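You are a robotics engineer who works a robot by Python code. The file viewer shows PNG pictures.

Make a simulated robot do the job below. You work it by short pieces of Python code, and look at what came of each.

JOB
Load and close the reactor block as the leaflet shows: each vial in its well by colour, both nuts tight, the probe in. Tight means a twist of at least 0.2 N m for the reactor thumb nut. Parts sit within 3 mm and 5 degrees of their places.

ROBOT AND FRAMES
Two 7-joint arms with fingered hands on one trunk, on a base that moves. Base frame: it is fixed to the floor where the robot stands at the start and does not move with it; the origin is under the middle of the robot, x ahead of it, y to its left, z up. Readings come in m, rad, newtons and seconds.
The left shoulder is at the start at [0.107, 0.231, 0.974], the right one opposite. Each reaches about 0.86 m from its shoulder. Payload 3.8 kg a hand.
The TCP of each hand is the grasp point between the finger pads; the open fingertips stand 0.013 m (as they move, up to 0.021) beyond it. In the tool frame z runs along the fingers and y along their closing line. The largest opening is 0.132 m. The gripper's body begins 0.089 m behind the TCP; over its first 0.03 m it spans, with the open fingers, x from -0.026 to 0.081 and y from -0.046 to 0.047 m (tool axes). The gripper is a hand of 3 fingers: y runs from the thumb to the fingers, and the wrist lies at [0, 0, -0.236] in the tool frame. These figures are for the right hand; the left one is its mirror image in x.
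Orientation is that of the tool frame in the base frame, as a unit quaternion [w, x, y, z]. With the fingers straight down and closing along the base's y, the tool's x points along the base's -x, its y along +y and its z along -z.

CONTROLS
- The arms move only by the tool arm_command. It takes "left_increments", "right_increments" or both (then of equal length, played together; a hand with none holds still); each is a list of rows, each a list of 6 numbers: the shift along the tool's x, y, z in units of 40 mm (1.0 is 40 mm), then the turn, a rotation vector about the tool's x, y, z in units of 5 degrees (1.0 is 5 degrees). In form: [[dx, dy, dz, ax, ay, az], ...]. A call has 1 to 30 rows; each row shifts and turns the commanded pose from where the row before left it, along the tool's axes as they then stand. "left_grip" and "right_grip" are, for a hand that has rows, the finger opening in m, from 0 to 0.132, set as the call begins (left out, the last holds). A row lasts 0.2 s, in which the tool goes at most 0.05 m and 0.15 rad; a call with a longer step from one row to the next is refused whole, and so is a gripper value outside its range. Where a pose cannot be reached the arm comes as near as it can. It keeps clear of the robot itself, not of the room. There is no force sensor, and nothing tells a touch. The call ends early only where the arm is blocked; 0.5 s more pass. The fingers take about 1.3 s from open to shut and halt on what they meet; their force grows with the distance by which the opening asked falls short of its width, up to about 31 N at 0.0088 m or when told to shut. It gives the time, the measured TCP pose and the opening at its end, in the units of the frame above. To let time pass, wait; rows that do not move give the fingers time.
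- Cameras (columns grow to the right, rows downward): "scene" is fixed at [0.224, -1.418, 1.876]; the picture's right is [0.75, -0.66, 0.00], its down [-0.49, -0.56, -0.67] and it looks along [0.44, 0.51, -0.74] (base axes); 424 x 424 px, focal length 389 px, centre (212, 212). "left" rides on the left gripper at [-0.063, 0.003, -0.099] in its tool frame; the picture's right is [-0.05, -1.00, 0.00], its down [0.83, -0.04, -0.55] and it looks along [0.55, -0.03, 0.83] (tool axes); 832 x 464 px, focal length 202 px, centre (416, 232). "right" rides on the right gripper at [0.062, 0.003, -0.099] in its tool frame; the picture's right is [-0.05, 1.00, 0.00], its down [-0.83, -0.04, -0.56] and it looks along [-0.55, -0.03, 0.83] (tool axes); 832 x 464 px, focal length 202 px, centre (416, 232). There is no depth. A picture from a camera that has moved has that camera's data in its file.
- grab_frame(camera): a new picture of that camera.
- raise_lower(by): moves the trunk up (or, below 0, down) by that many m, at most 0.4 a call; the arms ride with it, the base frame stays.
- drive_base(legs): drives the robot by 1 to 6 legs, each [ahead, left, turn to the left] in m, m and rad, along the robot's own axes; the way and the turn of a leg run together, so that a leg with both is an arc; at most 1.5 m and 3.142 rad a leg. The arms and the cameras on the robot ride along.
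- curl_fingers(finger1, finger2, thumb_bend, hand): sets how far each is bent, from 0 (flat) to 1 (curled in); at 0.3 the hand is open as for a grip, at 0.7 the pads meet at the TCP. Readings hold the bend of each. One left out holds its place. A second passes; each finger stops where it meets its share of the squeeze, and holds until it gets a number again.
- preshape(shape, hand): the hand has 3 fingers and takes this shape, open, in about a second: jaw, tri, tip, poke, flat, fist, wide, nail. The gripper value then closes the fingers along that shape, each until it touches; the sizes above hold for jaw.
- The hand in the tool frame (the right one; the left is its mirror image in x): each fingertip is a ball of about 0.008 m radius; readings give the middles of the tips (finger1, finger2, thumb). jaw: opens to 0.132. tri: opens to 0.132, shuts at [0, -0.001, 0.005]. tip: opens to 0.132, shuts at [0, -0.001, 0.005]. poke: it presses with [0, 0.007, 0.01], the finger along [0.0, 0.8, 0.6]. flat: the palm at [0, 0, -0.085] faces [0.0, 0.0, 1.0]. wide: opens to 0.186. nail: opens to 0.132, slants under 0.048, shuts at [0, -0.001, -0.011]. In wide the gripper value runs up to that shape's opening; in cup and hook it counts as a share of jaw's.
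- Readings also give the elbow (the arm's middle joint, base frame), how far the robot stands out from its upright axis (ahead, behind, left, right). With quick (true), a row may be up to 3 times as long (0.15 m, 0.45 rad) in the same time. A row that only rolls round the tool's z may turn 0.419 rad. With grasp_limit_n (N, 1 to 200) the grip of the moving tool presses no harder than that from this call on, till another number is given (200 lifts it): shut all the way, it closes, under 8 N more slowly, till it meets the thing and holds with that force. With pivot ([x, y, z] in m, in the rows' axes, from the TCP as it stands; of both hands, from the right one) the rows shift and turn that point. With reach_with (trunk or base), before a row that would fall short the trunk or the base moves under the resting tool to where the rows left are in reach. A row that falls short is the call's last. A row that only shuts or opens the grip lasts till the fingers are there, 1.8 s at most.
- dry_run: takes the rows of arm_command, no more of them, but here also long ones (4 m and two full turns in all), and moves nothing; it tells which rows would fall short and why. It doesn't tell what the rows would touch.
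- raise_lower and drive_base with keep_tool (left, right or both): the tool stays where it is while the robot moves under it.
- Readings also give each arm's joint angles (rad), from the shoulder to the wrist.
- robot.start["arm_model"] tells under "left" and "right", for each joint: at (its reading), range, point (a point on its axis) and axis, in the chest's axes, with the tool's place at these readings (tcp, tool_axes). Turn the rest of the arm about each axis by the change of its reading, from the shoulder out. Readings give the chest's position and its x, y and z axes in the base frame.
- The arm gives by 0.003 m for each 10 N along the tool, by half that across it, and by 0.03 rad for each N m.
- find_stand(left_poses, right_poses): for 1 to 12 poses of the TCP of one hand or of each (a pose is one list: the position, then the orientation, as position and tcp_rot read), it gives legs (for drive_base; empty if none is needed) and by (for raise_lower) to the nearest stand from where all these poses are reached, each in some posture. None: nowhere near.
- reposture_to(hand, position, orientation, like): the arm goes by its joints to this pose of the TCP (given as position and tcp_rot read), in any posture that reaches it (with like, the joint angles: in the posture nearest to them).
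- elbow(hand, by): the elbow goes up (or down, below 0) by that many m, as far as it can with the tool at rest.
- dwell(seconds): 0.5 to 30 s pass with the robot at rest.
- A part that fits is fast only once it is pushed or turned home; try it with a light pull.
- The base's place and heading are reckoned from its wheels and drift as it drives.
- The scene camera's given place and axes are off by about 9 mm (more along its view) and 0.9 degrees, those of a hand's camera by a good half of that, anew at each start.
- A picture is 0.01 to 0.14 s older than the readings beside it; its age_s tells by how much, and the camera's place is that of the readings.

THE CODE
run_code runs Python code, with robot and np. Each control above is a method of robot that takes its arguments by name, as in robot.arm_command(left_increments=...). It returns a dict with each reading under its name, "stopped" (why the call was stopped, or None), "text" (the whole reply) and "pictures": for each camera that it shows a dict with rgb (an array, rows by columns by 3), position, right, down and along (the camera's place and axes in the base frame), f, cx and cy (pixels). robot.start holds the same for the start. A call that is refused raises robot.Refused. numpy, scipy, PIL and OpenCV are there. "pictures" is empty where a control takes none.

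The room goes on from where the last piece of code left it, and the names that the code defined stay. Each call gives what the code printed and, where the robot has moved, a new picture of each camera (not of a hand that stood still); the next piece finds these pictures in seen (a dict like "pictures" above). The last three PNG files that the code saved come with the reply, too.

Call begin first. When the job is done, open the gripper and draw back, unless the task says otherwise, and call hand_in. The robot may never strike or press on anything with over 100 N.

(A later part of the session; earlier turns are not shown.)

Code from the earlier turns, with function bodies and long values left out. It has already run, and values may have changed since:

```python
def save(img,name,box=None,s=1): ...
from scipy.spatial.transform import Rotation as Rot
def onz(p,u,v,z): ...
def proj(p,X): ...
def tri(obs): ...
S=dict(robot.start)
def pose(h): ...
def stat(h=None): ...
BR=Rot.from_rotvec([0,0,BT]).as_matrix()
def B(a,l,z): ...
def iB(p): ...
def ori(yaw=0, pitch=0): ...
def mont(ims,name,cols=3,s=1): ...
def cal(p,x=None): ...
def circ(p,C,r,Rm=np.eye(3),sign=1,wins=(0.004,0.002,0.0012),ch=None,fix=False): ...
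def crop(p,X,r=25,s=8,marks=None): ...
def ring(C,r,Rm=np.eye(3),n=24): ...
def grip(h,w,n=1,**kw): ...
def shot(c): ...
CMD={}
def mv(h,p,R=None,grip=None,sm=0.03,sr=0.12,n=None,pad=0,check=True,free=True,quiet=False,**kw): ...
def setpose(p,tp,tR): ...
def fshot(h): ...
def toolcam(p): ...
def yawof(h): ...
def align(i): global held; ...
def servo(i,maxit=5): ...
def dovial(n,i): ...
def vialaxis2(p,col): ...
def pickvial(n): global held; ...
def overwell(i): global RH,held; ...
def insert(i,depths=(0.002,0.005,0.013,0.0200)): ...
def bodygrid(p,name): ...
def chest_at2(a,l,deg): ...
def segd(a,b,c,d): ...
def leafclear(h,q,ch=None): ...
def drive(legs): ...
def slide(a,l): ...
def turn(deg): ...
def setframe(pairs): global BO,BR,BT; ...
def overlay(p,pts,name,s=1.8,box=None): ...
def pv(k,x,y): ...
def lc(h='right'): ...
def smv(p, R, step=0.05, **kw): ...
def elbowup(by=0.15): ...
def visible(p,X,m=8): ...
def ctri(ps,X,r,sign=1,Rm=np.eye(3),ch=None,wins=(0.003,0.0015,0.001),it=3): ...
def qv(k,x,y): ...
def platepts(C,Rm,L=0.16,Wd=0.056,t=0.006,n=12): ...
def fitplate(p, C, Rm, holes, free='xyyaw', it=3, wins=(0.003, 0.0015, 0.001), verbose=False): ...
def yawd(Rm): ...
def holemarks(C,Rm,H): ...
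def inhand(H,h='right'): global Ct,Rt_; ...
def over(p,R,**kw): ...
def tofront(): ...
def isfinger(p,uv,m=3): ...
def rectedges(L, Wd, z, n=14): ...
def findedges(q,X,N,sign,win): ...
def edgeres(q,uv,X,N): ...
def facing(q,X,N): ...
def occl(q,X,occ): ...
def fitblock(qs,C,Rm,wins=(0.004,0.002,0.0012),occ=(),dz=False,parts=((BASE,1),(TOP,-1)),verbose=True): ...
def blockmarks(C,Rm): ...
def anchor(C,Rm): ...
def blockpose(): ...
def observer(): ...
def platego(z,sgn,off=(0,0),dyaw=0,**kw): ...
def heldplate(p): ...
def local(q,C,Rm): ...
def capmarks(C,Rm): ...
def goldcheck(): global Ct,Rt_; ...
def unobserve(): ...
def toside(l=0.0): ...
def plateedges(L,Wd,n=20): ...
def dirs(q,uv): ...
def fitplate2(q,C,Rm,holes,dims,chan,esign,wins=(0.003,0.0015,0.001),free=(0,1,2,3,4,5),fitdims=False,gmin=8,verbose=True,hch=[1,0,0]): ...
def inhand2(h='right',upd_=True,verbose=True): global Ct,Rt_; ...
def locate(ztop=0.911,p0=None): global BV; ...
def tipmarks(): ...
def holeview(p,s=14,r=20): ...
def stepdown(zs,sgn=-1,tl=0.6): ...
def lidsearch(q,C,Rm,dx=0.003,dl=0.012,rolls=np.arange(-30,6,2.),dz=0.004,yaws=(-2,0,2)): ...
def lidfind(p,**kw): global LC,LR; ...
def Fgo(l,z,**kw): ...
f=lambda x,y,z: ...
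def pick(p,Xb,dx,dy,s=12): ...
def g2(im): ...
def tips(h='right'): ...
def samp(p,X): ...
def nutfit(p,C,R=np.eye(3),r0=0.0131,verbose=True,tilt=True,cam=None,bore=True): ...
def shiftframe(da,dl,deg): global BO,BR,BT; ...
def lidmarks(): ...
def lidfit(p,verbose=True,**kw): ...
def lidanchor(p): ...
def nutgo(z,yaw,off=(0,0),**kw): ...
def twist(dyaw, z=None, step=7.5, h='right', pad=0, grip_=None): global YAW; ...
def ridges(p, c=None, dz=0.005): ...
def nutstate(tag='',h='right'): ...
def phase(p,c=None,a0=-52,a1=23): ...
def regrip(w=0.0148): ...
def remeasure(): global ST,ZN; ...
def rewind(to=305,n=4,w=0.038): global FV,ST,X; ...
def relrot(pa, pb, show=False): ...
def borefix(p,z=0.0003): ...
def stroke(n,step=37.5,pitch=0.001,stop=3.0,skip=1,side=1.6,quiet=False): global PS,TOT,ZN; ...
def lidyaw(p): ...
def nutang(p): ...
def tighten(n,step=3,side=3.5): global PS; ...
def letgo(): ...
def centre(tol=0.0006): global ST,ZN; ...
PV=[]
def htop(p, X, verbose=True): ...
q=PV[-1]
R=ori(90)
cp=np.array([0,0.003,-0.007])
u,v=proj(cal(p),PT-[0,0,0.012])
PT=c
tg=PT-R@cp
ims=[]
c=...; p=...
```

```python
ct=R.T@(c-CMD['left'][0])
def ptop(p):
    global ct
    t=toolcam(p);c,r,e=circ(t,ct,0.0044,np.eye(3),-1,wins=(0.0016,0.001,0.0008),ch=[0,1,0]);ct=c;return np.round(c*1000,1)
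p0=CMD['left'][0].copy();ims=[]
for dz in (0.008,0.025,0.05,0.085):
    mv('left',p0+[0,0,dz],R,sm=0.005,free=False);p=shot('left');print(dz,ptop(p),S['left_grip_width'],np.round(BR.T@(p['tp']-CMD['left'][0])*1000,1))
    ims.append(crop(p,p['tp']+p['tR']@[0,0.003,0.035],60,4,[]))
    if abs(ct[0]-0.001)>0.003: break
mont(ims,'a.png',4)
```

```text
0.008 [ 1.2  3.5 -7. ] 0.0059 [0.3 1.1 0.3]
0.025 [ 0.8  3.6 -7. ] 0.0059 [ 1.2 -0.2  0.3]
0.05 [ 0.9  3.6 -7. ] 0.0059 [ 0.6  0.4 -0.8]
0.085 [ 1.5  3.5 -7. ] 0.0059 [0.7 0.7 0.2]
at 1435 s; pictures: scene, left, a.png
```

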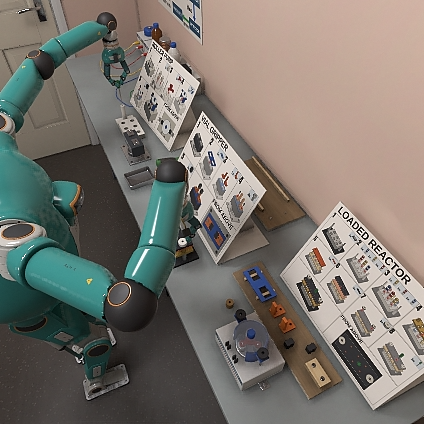

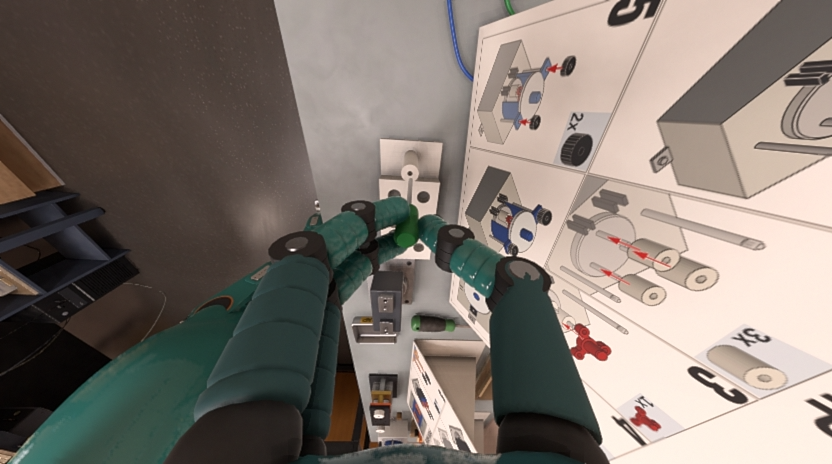

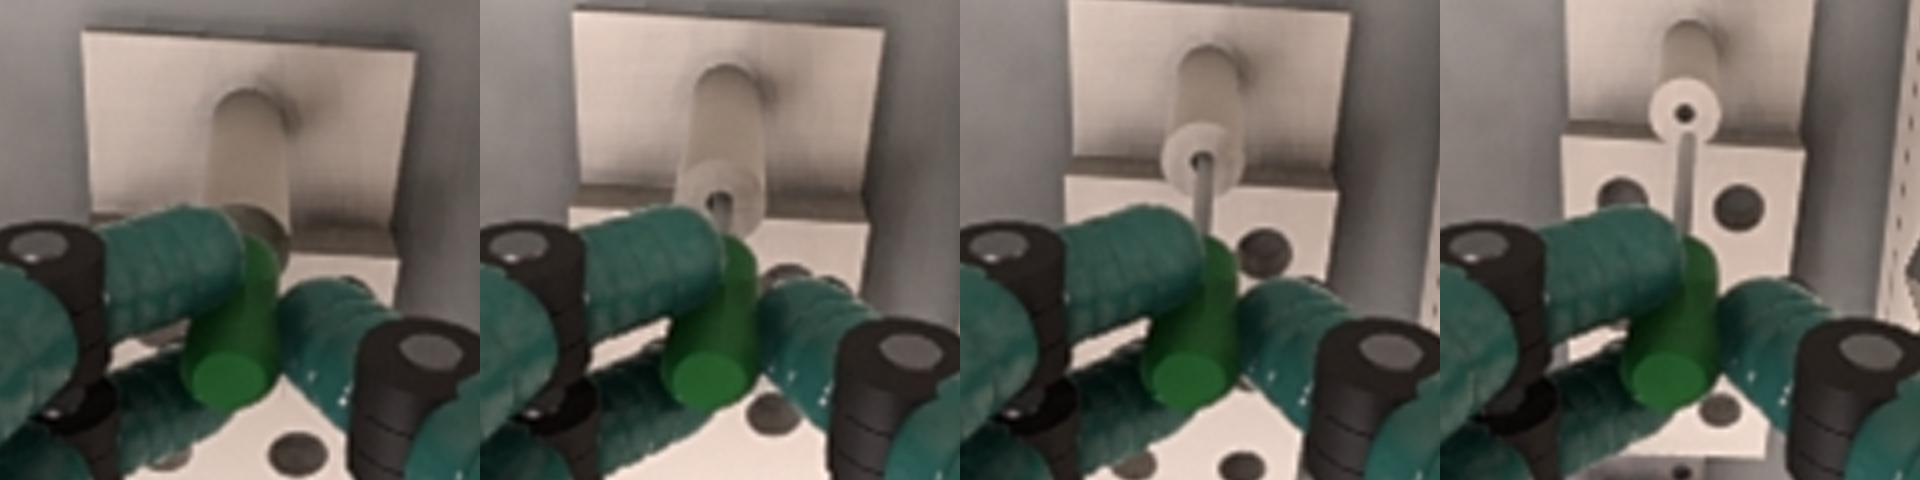

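```python
mv('left',p0+BR@[-0.02,-0.02,0.125],R,sm=0.01)
mv('right',B(0.0,-0.2,1.06),ori(60),grip=0.11);mv('right',B(0.0,-0.16,0.98),ori(60,38));stat('right');print(iB(S['right_elbow']))
mv('left',B(0.07,0.45,1.085),ori(40),sm=0.025,sr=0.08);p=shot('left');print(ptop(p))
mv('left',B(0.06,0.2,1.085),ori(0),sm=0.025,sr=0.08)
mv('left',B(0.076,-0.0,1.075),ori(-30),sm=0.02,sr=0.08);pl=fshot('left');print(ptop(pl));pr=fshot('right');stat()
```

```text
right p [ 0.5094 -0.9002  0.9796] z [ 0.4454  0.4245 -0.7883] y [-0.6895  0.7243  0.0005] grip 0.1074 elb [0.1431, -1.0628, 1.2966] q [1.15, 2.033, -1.311, 2.37, -0.986, 0.545, 0.803]
t 1439.3 base [0.2632, -0.5353, -0.281] chest [0.2563, -0.5293, 1.1786] trunk [-0.475, 0.006] out [0.534, 0.28, 0.671, 0.619]
[-0.3048 -0.422   1.2966]
[ 0.9  3.6 -7. ]
[ 0.9  4.1 -7. ]
left p [ 0.628  -0.7696  1.0749] z [-0.001   0.0026 -1.    ] y [0.7274 0.6862 0.001 ] grip 0.006 elb [0.635, -0.4788, 1.2568] q [1.929, 0.255, -1.136, 1.25, -1.445, 1.744, -0.684]
right p [ 0.5094 -0.9     0.98  ] z [ 0.4448  0.4248 -0.7884] y [-0.6908  0.7231 -0.0001] grip 0.1074 elb [0.1447, -1.059, 1.2943] q [1.15, 2.032, -1.309, 2.368, -0.99, 0.548, 0.808]
t 1447.0 base [0.2632, -0.5353, -0.281] chest [0.2542, -0.5313, 1.1772] trunk [-0.475, 0.006] out [0.495, 0.28, 0.309, 0.62]
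at 1447 s; pictures: scene, right, left
```

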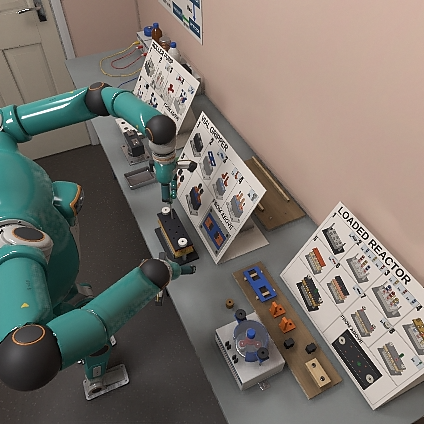

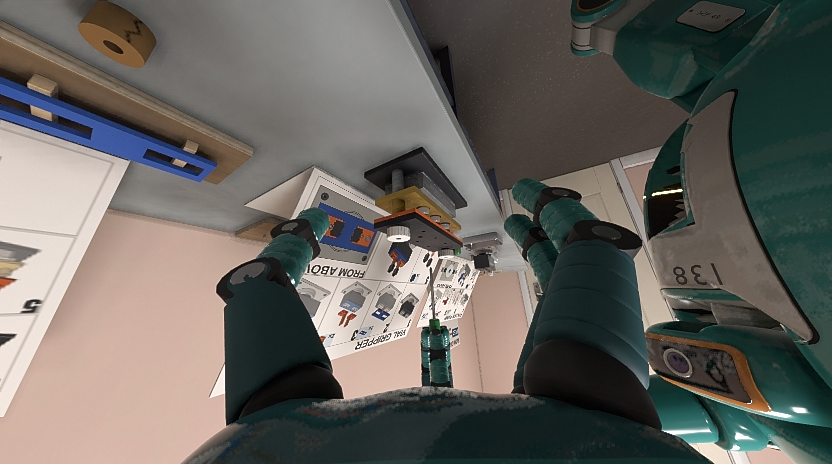

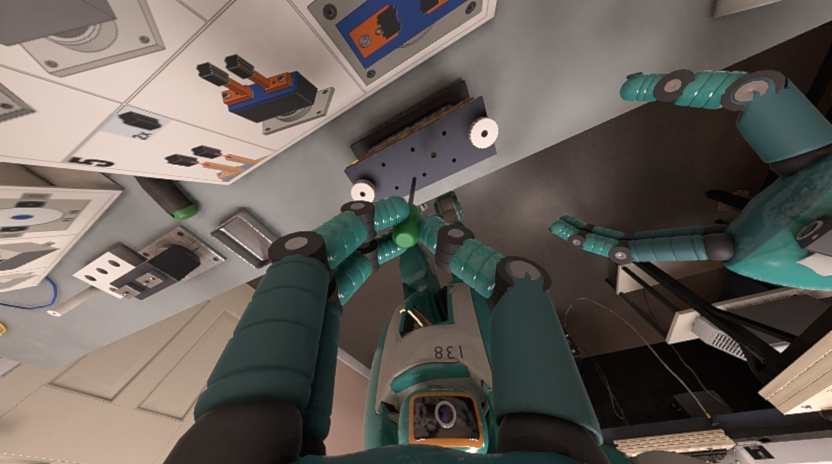

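```python
mv('right',B(0.01,-0.125,0.98),ori(60,40))
mv('left',B(0.076,-0.025,1.06),ori(-30),sm=0.01);pl=fshot('left');print(ptop(pl));pr=fshot('right')
C,Rm=lidfit(pl);print('left lid',iB(C));HL=C+Rm@[0.018,0,0]
C,Rm=lidfit(pr,free=(0,1,2,5));print('right lid',iB(C));HR=C+Rm@[0.018,0,0]
TP=pl['tp']+pl['tR']@[0.001,0.001,0.09]
mont([g2(crop(pl,TP,30,14,[TP,HL])),g2(crop(pr,TP,30,14,[TP,HR]))],'a.png',2)
save(g2(crop(pr,TP+[0,0,0.04],70,7,[TP,TP+[0,0,0.064],TP+[0,0,0.097]])),'b.png')
```

```text
[ 1.   3.8 -7. ]
  holes 6 edges 44 res 0.00012 
left lid [ 0.0767 -0.0087  0.9428]
  holes 6 edges 51 res 0.00013 
right lid [ 0.0768 -0.006   0.9435]
at 1449 s; pictures: scene, right, left, a.png, b.png
```

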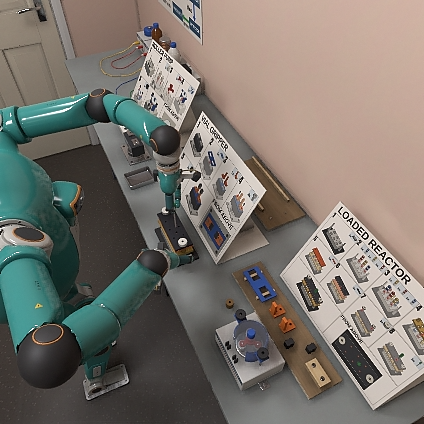

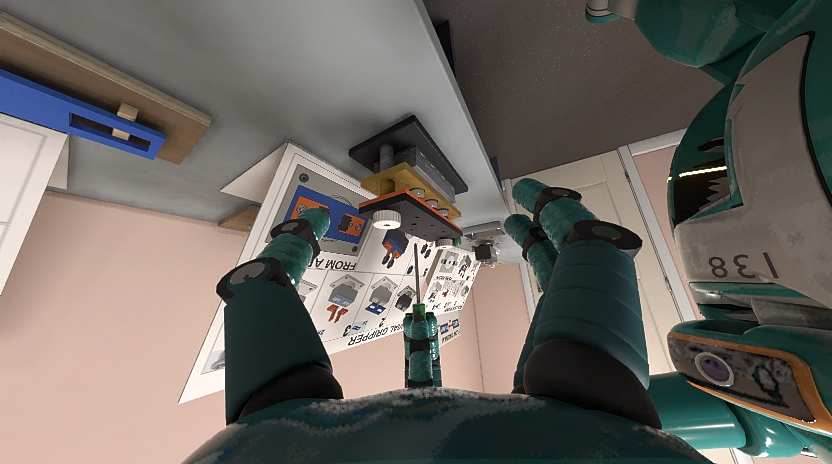

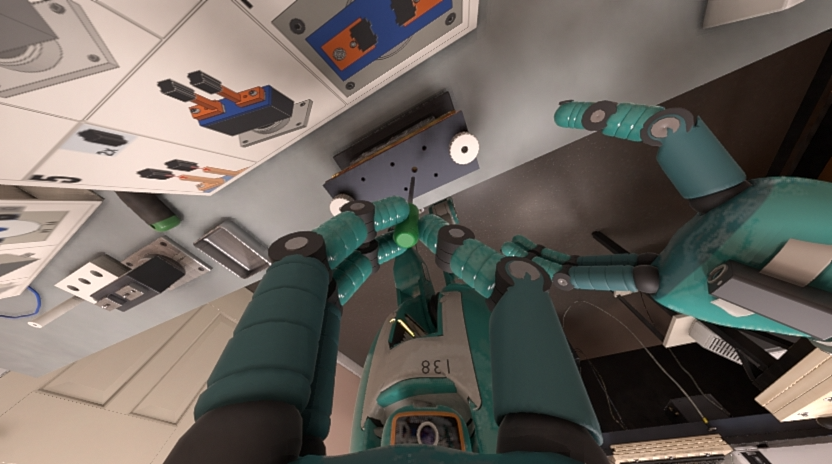

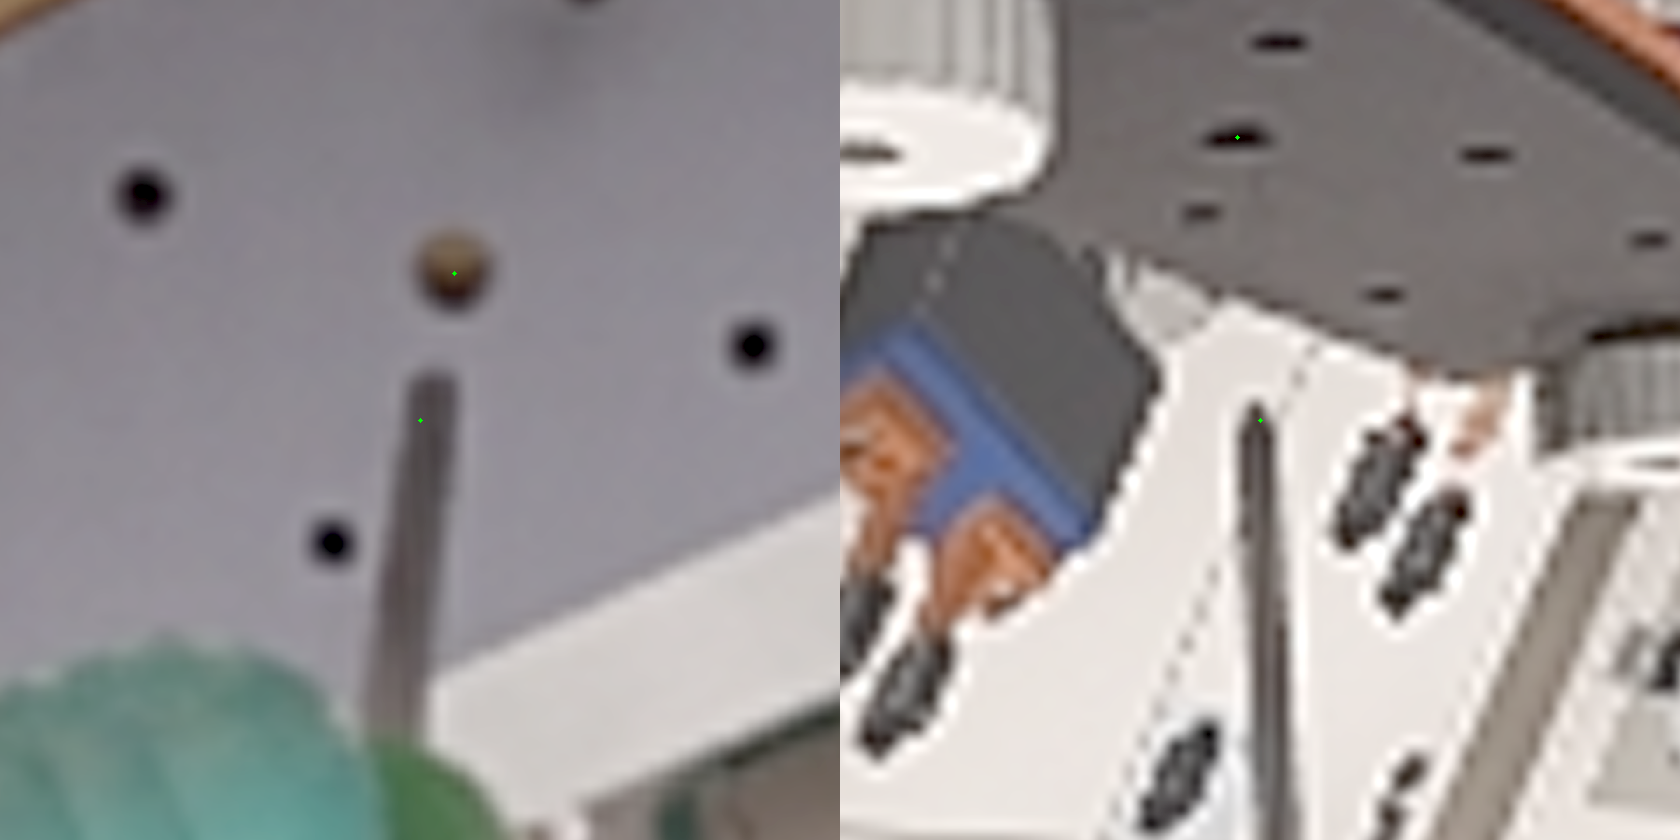

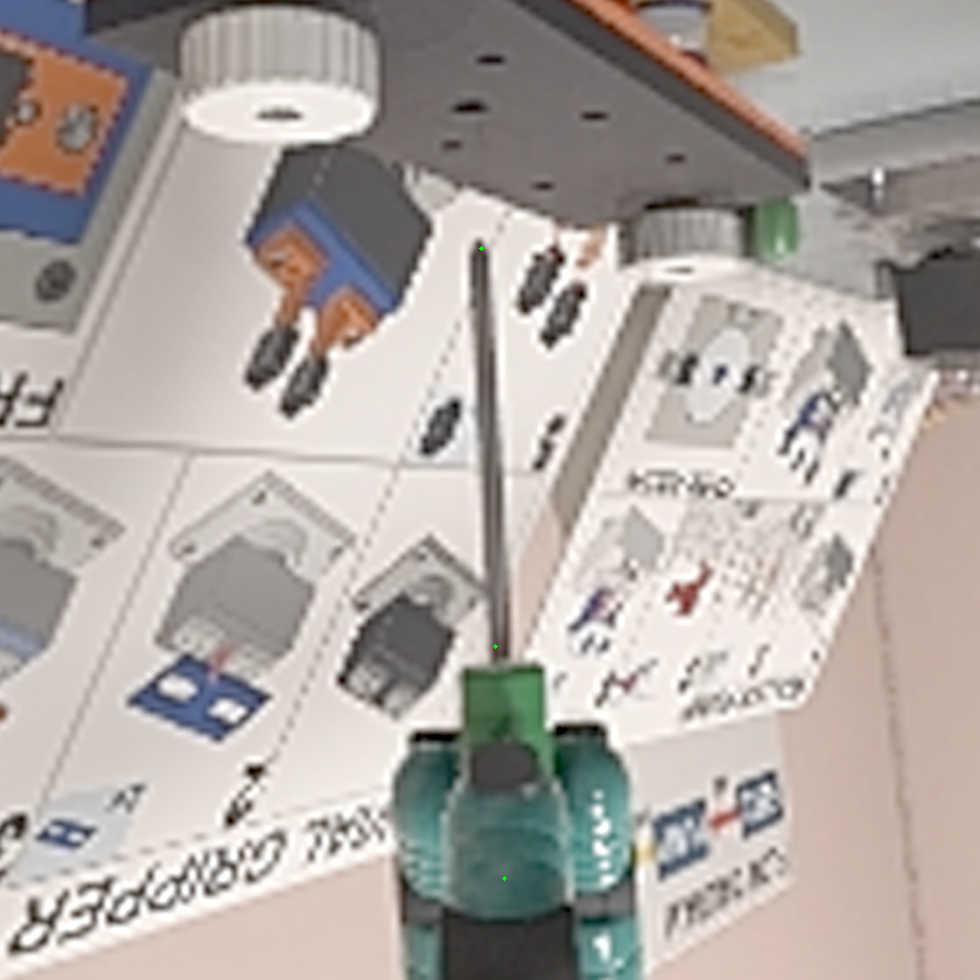

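```python
def shifted(p,d):
    q=dict(cal(p));q['position']=q['position']+d;return q
qr=shifted(pr,HL-HR);ql=cal(pl)
u,v=proj(ql,TP);o1=(ql,u+13/14,v-43/14);u,v=proj(cal(pr),TP);o2=(qr,u-4/14,v-18/14)
Xt,e=tri([o1,o2]);tipT=pl['tR'].T@(Xt-pl['tp']);print('tip',tipT*1000,e,'over hole',BR.T@(Xt-HL)*1000)
u,v=proj(cal(pr),TP+[0,0,0.04]);d=dirs(qr,np.array([[u+(502-490)/7,v+(668-490)/7]]))[0];o=qr['position']
ot,dt=pl['tR'].T@(o-pl['tp']),pl['tR'].T@d;yb=0.0038*0.68+tipT[1]*0.32;rootT=ot+dt*(yb-ot[1])/dt[1];print('root',rootT*1000)
ax=tipT-rootT;LS=np.linalg.norm(ax);ax/=LS;print('axis',ax,LS)
def probeR(yaw=-30):
    r=np.cross(ax,[0,0,1.]);return ori(yaw)@Rot.from_rotvec(r/np.linalg.norm(r)*np.arcsin(np.linalg.norm(r))).as_matrix()
def probego(h,off=(0,0),**kw):
    R=probeR();return mv('left',HL+BR@[off[0],off[1],h]-R@tipT,R,**kw)
probego(0.006,sm=0.004)
def probeview(name='a.png'):
    pl=shot('left');setpose(pl,*CMD['left']);pr=shot('right');setpose(pr,*CMD['right']);print('  top',ptop(pl),'read',np.round(BR.T@(pose('left')[0]-CMD['left'][0])*1000,1),S['left_grip_width'])
    return pl,pr
pl,pr=probeview()
mont([g2(crop(pl,HL,16,26,[HL,HL+[0,0,0.006]])),g2(crop(pr,HR,16,26,[HR,HR+[0,0,0.006]]))],'a.png',2)
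save(g2(crop(pr,HR+[0,0,0.04],55,8,[HR+[0,0,z] for z in(0,0.006,0.04,0.075)])),'b.png')
```

```text
tip [-0.772   0.2483 92.7629] [0.00028690767796871696, 0.0002869076779686117] over hole [ 0.3953  1.5253 23.3533]
root [ 0.5752  2.6634 23.2447]
axis [-0.0194 -0.0347  0.9992] 0.06957321470539858
  top [ 1.1  3.7 -7. ] read [-0.1 -0.6  0.2] 0.0055
at 1450 s; pictures: scene, left, a.png, b.png
```

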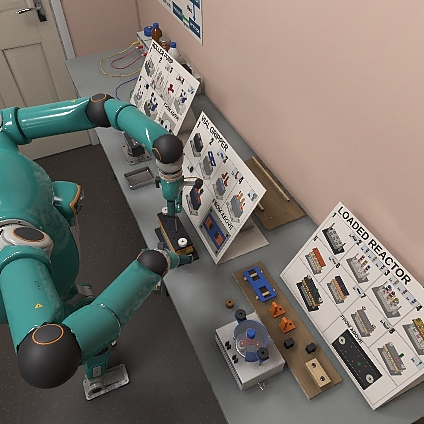

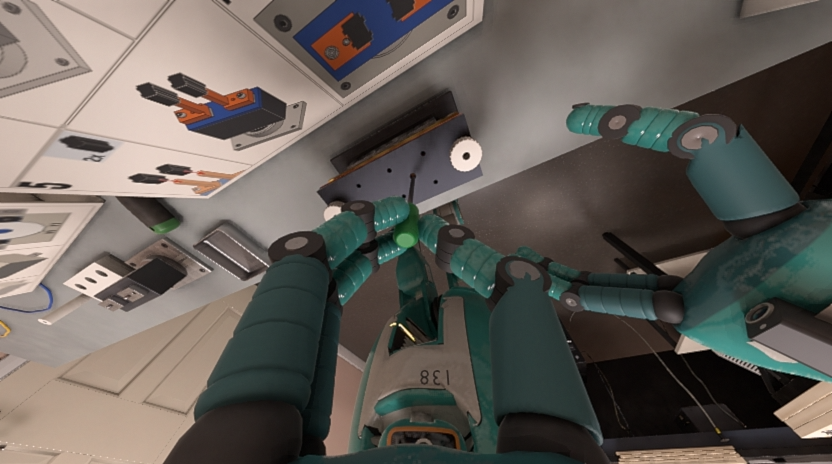

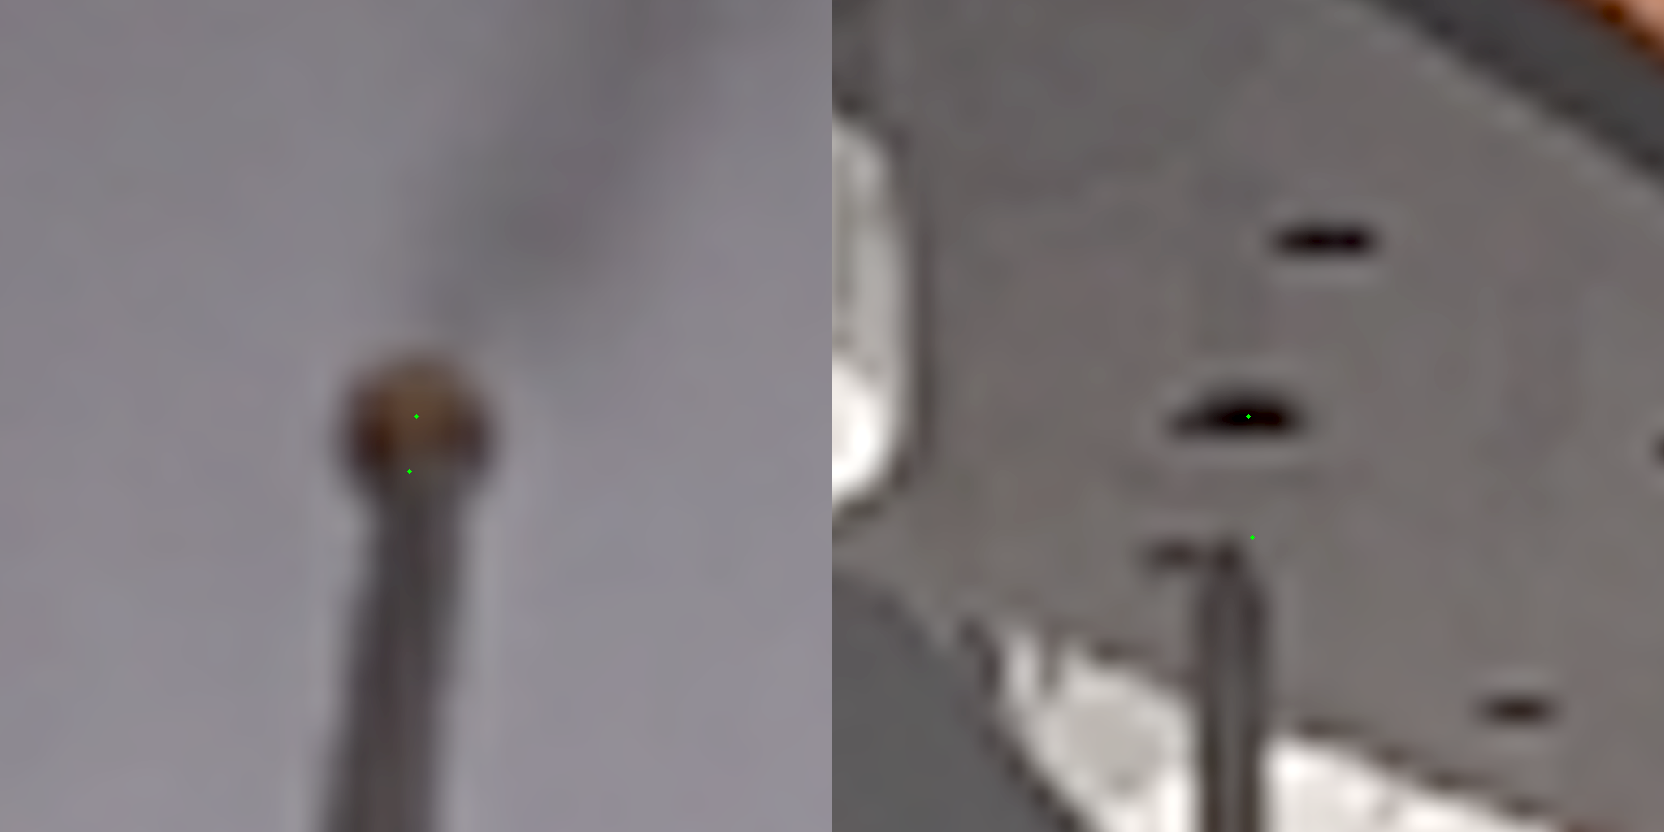

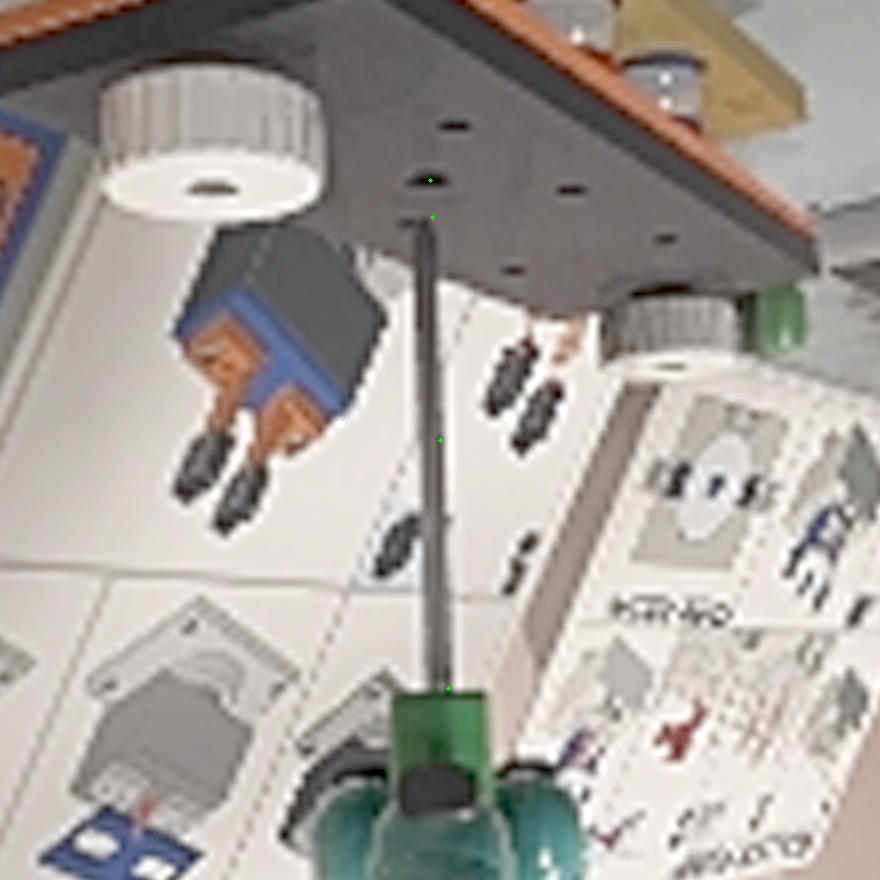

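```python
d=0.0006*cal(pr)['right']-0.00045*cal(pl)['right'];HL=HL+np.r_[d[:2],0]
ct0=ct.copy();ims=[]
def feed(hs,lim=1.6):
    for h in hs:
        probego(h,sm=0.003,free=False);print(h,end='');pl,pr=probeview()
        ims.append(g2(crop(pr,HR+[0,0,0.0],62,3.8,[])))
        if np.linalg.norm(ct-ct0)*1000>lim: print('moved in hand');return False
    return True
feed([0.001,-0.005,-0.012,-0.02,-0.029,-0.035,-0.041])
mont(ims,'a.png',4)
```

```text
0.001  top [ 1.   3.8 -7. ] read [-0.2 -1.1 -0.8] 0.0055
-0.005  top [ 1.   3.8 -7. ] read [-1.   0.1  1.1] 0.0055
-0.012  top [ 0.9  3.4 -7. ] read [-1.1 -0.9 -0.2] 0.0061
-0.02  top [ 1.1  3.3 -7. ] read [-0.3 -0.3  0.8] 0.0063
-0.029  top [ 0.9  3.3 -7. ] read [-1.1  0.1  0.3] 0.0056
-0.035  top [ 0.9  3.4 -7. ] read [-0.8 -0.7  0.1] 0.0047
-0.041  top [ 0.9  3.6 -7. ] read [-0.1  0.5 -0.4] 0.0053
at 1457 s; pictures: scene, left, a.png
```

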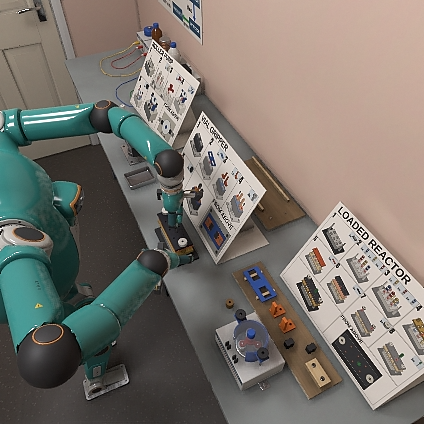

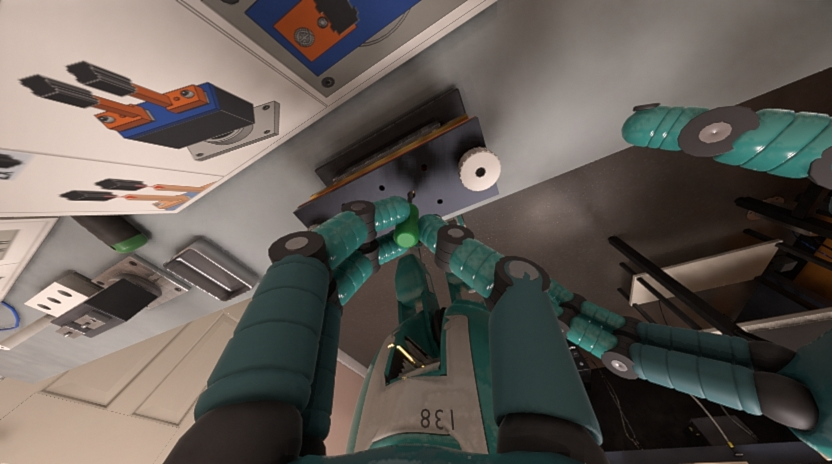

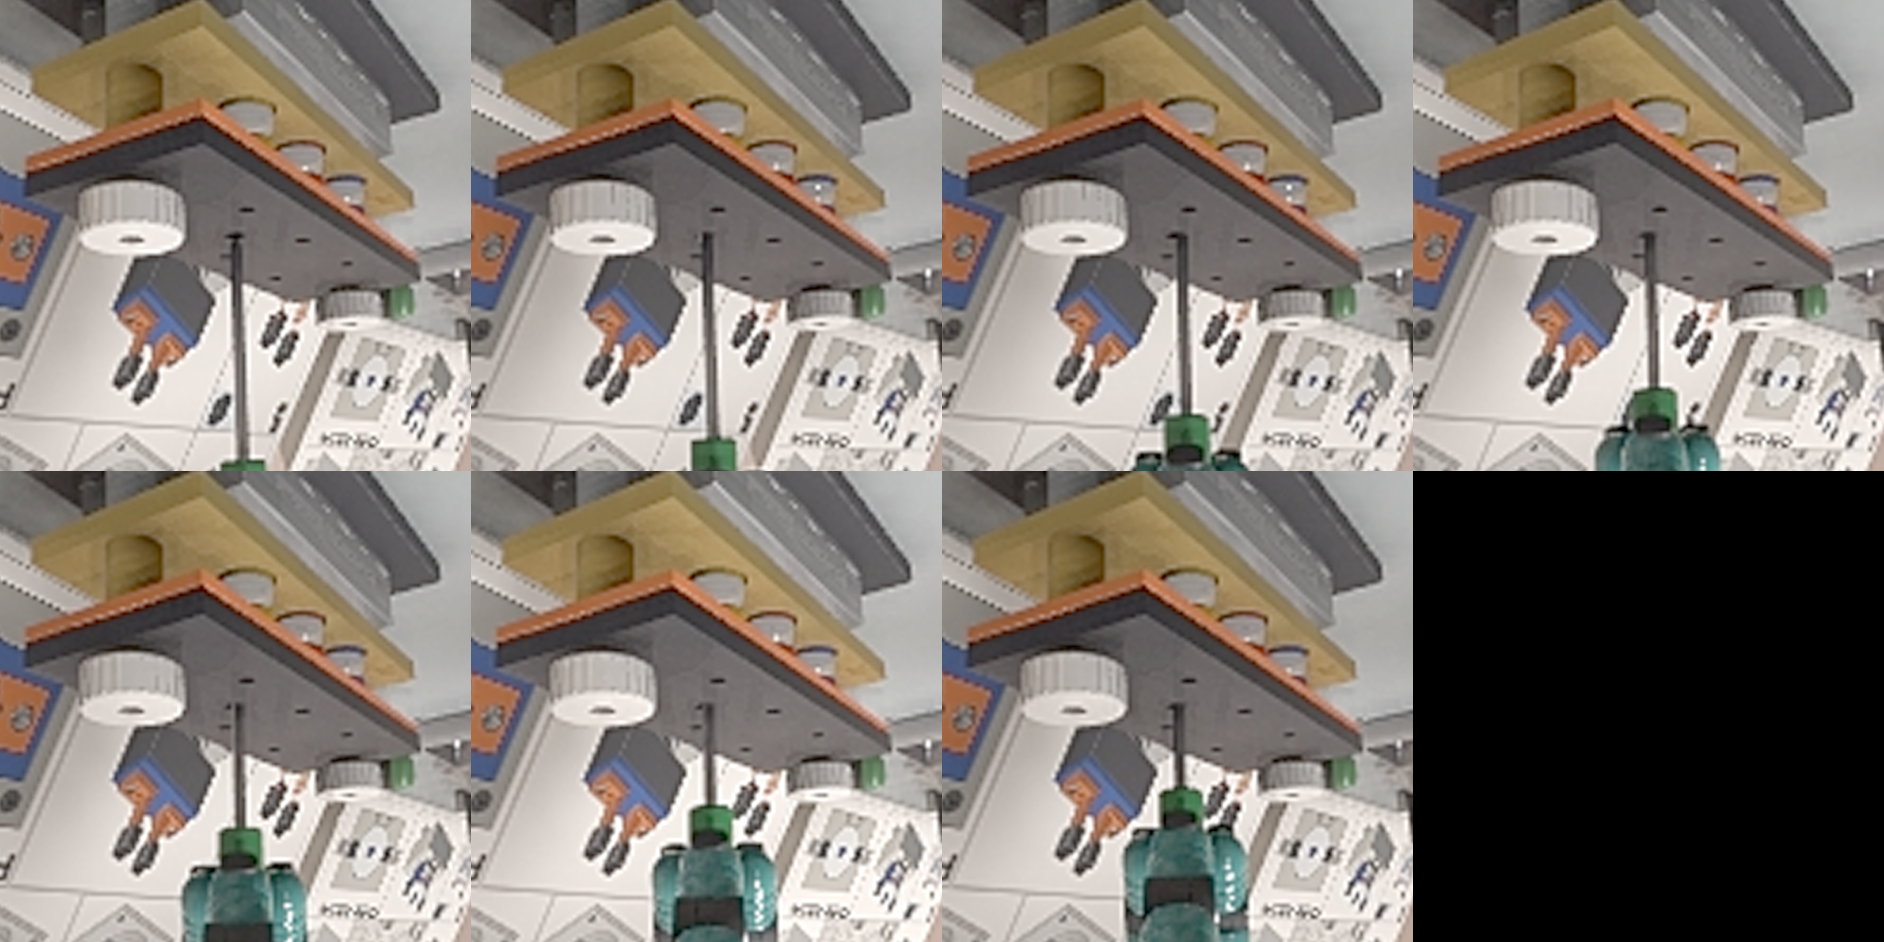

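```python
ims=[]
feed([-0.047,-0.051,-0.056,-0.061,-0.065,-0.068])
mont(ims,'a.png',3)
pr=shot('right');setpose(pr,*CMD['right']);save(g2(crop(pr,HR+[0,0,0.005],22,18,[])),'b.png')
```

```text
-0.047  top [ 0.9  3.3 -7. ] read [-1.1 -0.7  0. ] 0.0056
-0.051  top [ 0.9  3.3 -7. ] read [ 1.2 -1.5  0.3] 0.0056
-0.056  top [ 0.8  3.3 -7. ] read [-0.6 -1.4  0. ] 0.0056
-0.061  top [ 0.9  3.6 -7. ] read [-1.4 -0.8  1.1] 0.0056
-0.065  top [ 1.   3.9 -7. ] read [-0.8 -0.7 -0.7] 0.0062
-0.068  top [ 1.  4. -7.] read [ 0.2 -0.4  0.7] 0.0062
at 1461 s; pictures: scene, left, a.png, b.png
```

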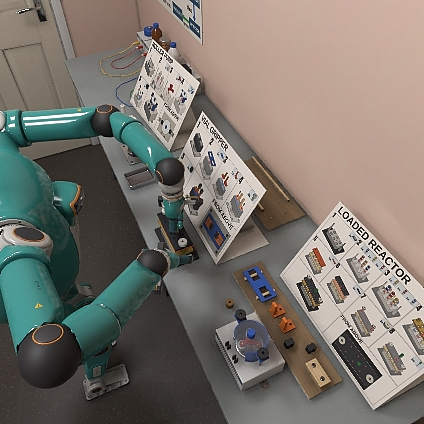

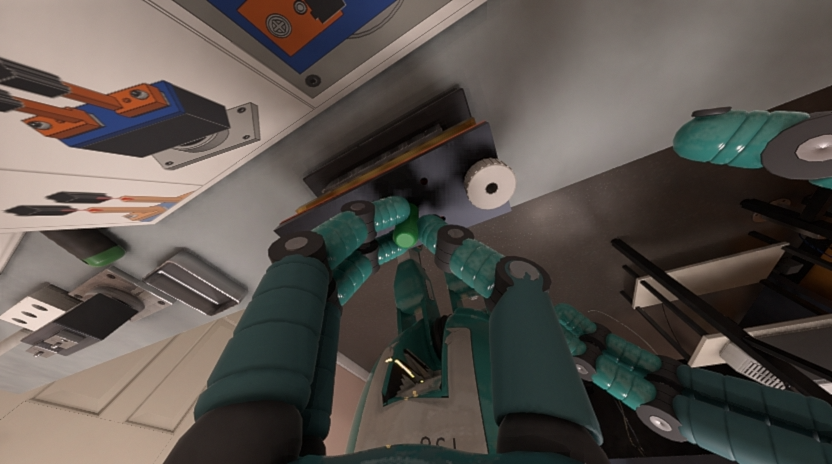

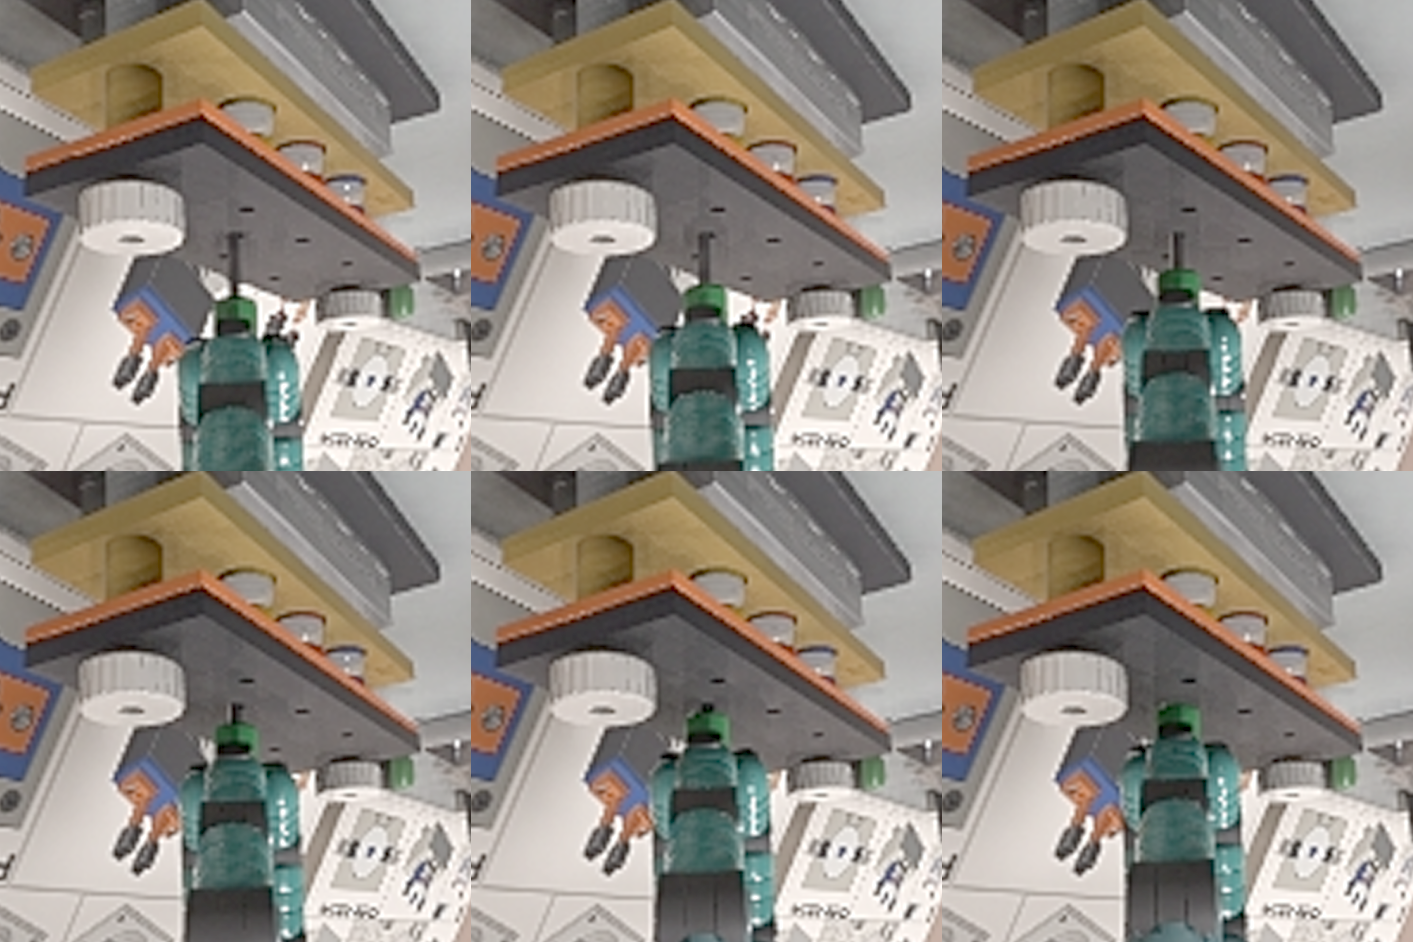

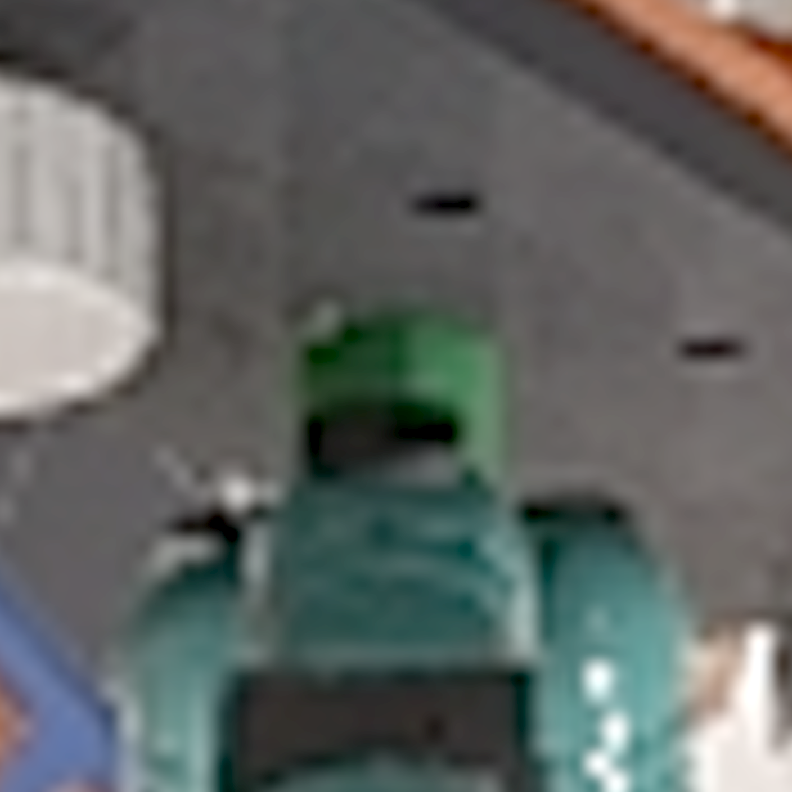

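```python
ims=[]
for h in (-0.0695,-0.071,-0.073):
    probego(h,sm=0.002,free=False);print(h,end='');pl,pr=probeview();ims.append(g2(crop(pr,HR+[0,0,0.005],18,16,[HR])))
mont(ims,'a.png',3)
```

```text
-0.0695  top [ 1.4  3.8 -7. ] read [-0.1 -1.4  1.7] 0.0063
  mv err [-0.0002 -0.0014  0.0027] deg 0.4
-0.071  top [ 1.7  3.8 -7. ] read [-0.2 -1.4  2.7] 0.0068
  mv err [-0.0006 -0.0006  0.0031] deg 0.4
-0.073  top [ 2.3  4.2 -7. ] read [-0.6 -0.6  3.1] 0.007
at 1462 s; pictures: scene, a.png
```

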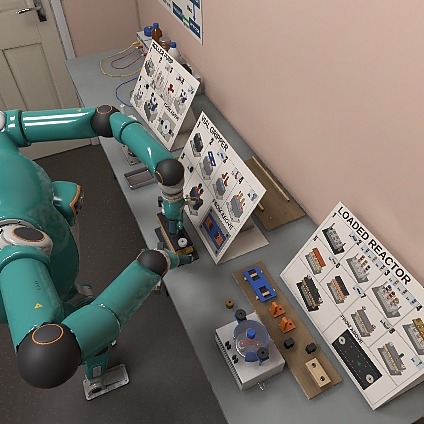

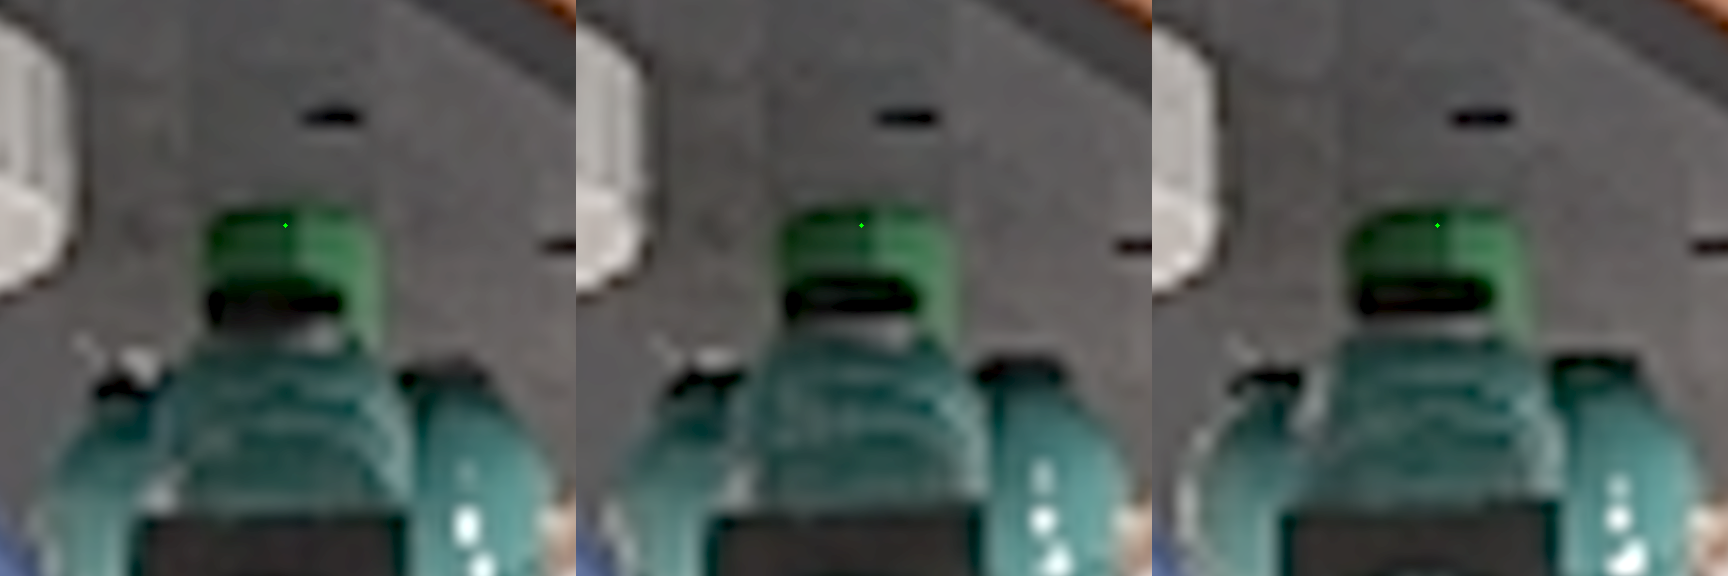

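```python
probego(-0.0708,sm=0.002,free=False)
grip('left',0.03,n=3)
mv('left',CMD['left'][0]+[0,0,0.05],sm=0.008);pl=fshot('left');pr=fshot('right')
save(g2(crop(pr,HR+[0,0,-0.015],75,7,[])),'a.png')
save(g2(crop(pr,HR+[0,0,0.012],22,16,[HR,HR+[0,0,0.03]])),'b.png')
```

```text
at 1466 s; pictures: scene, left, a.png, b.png
```

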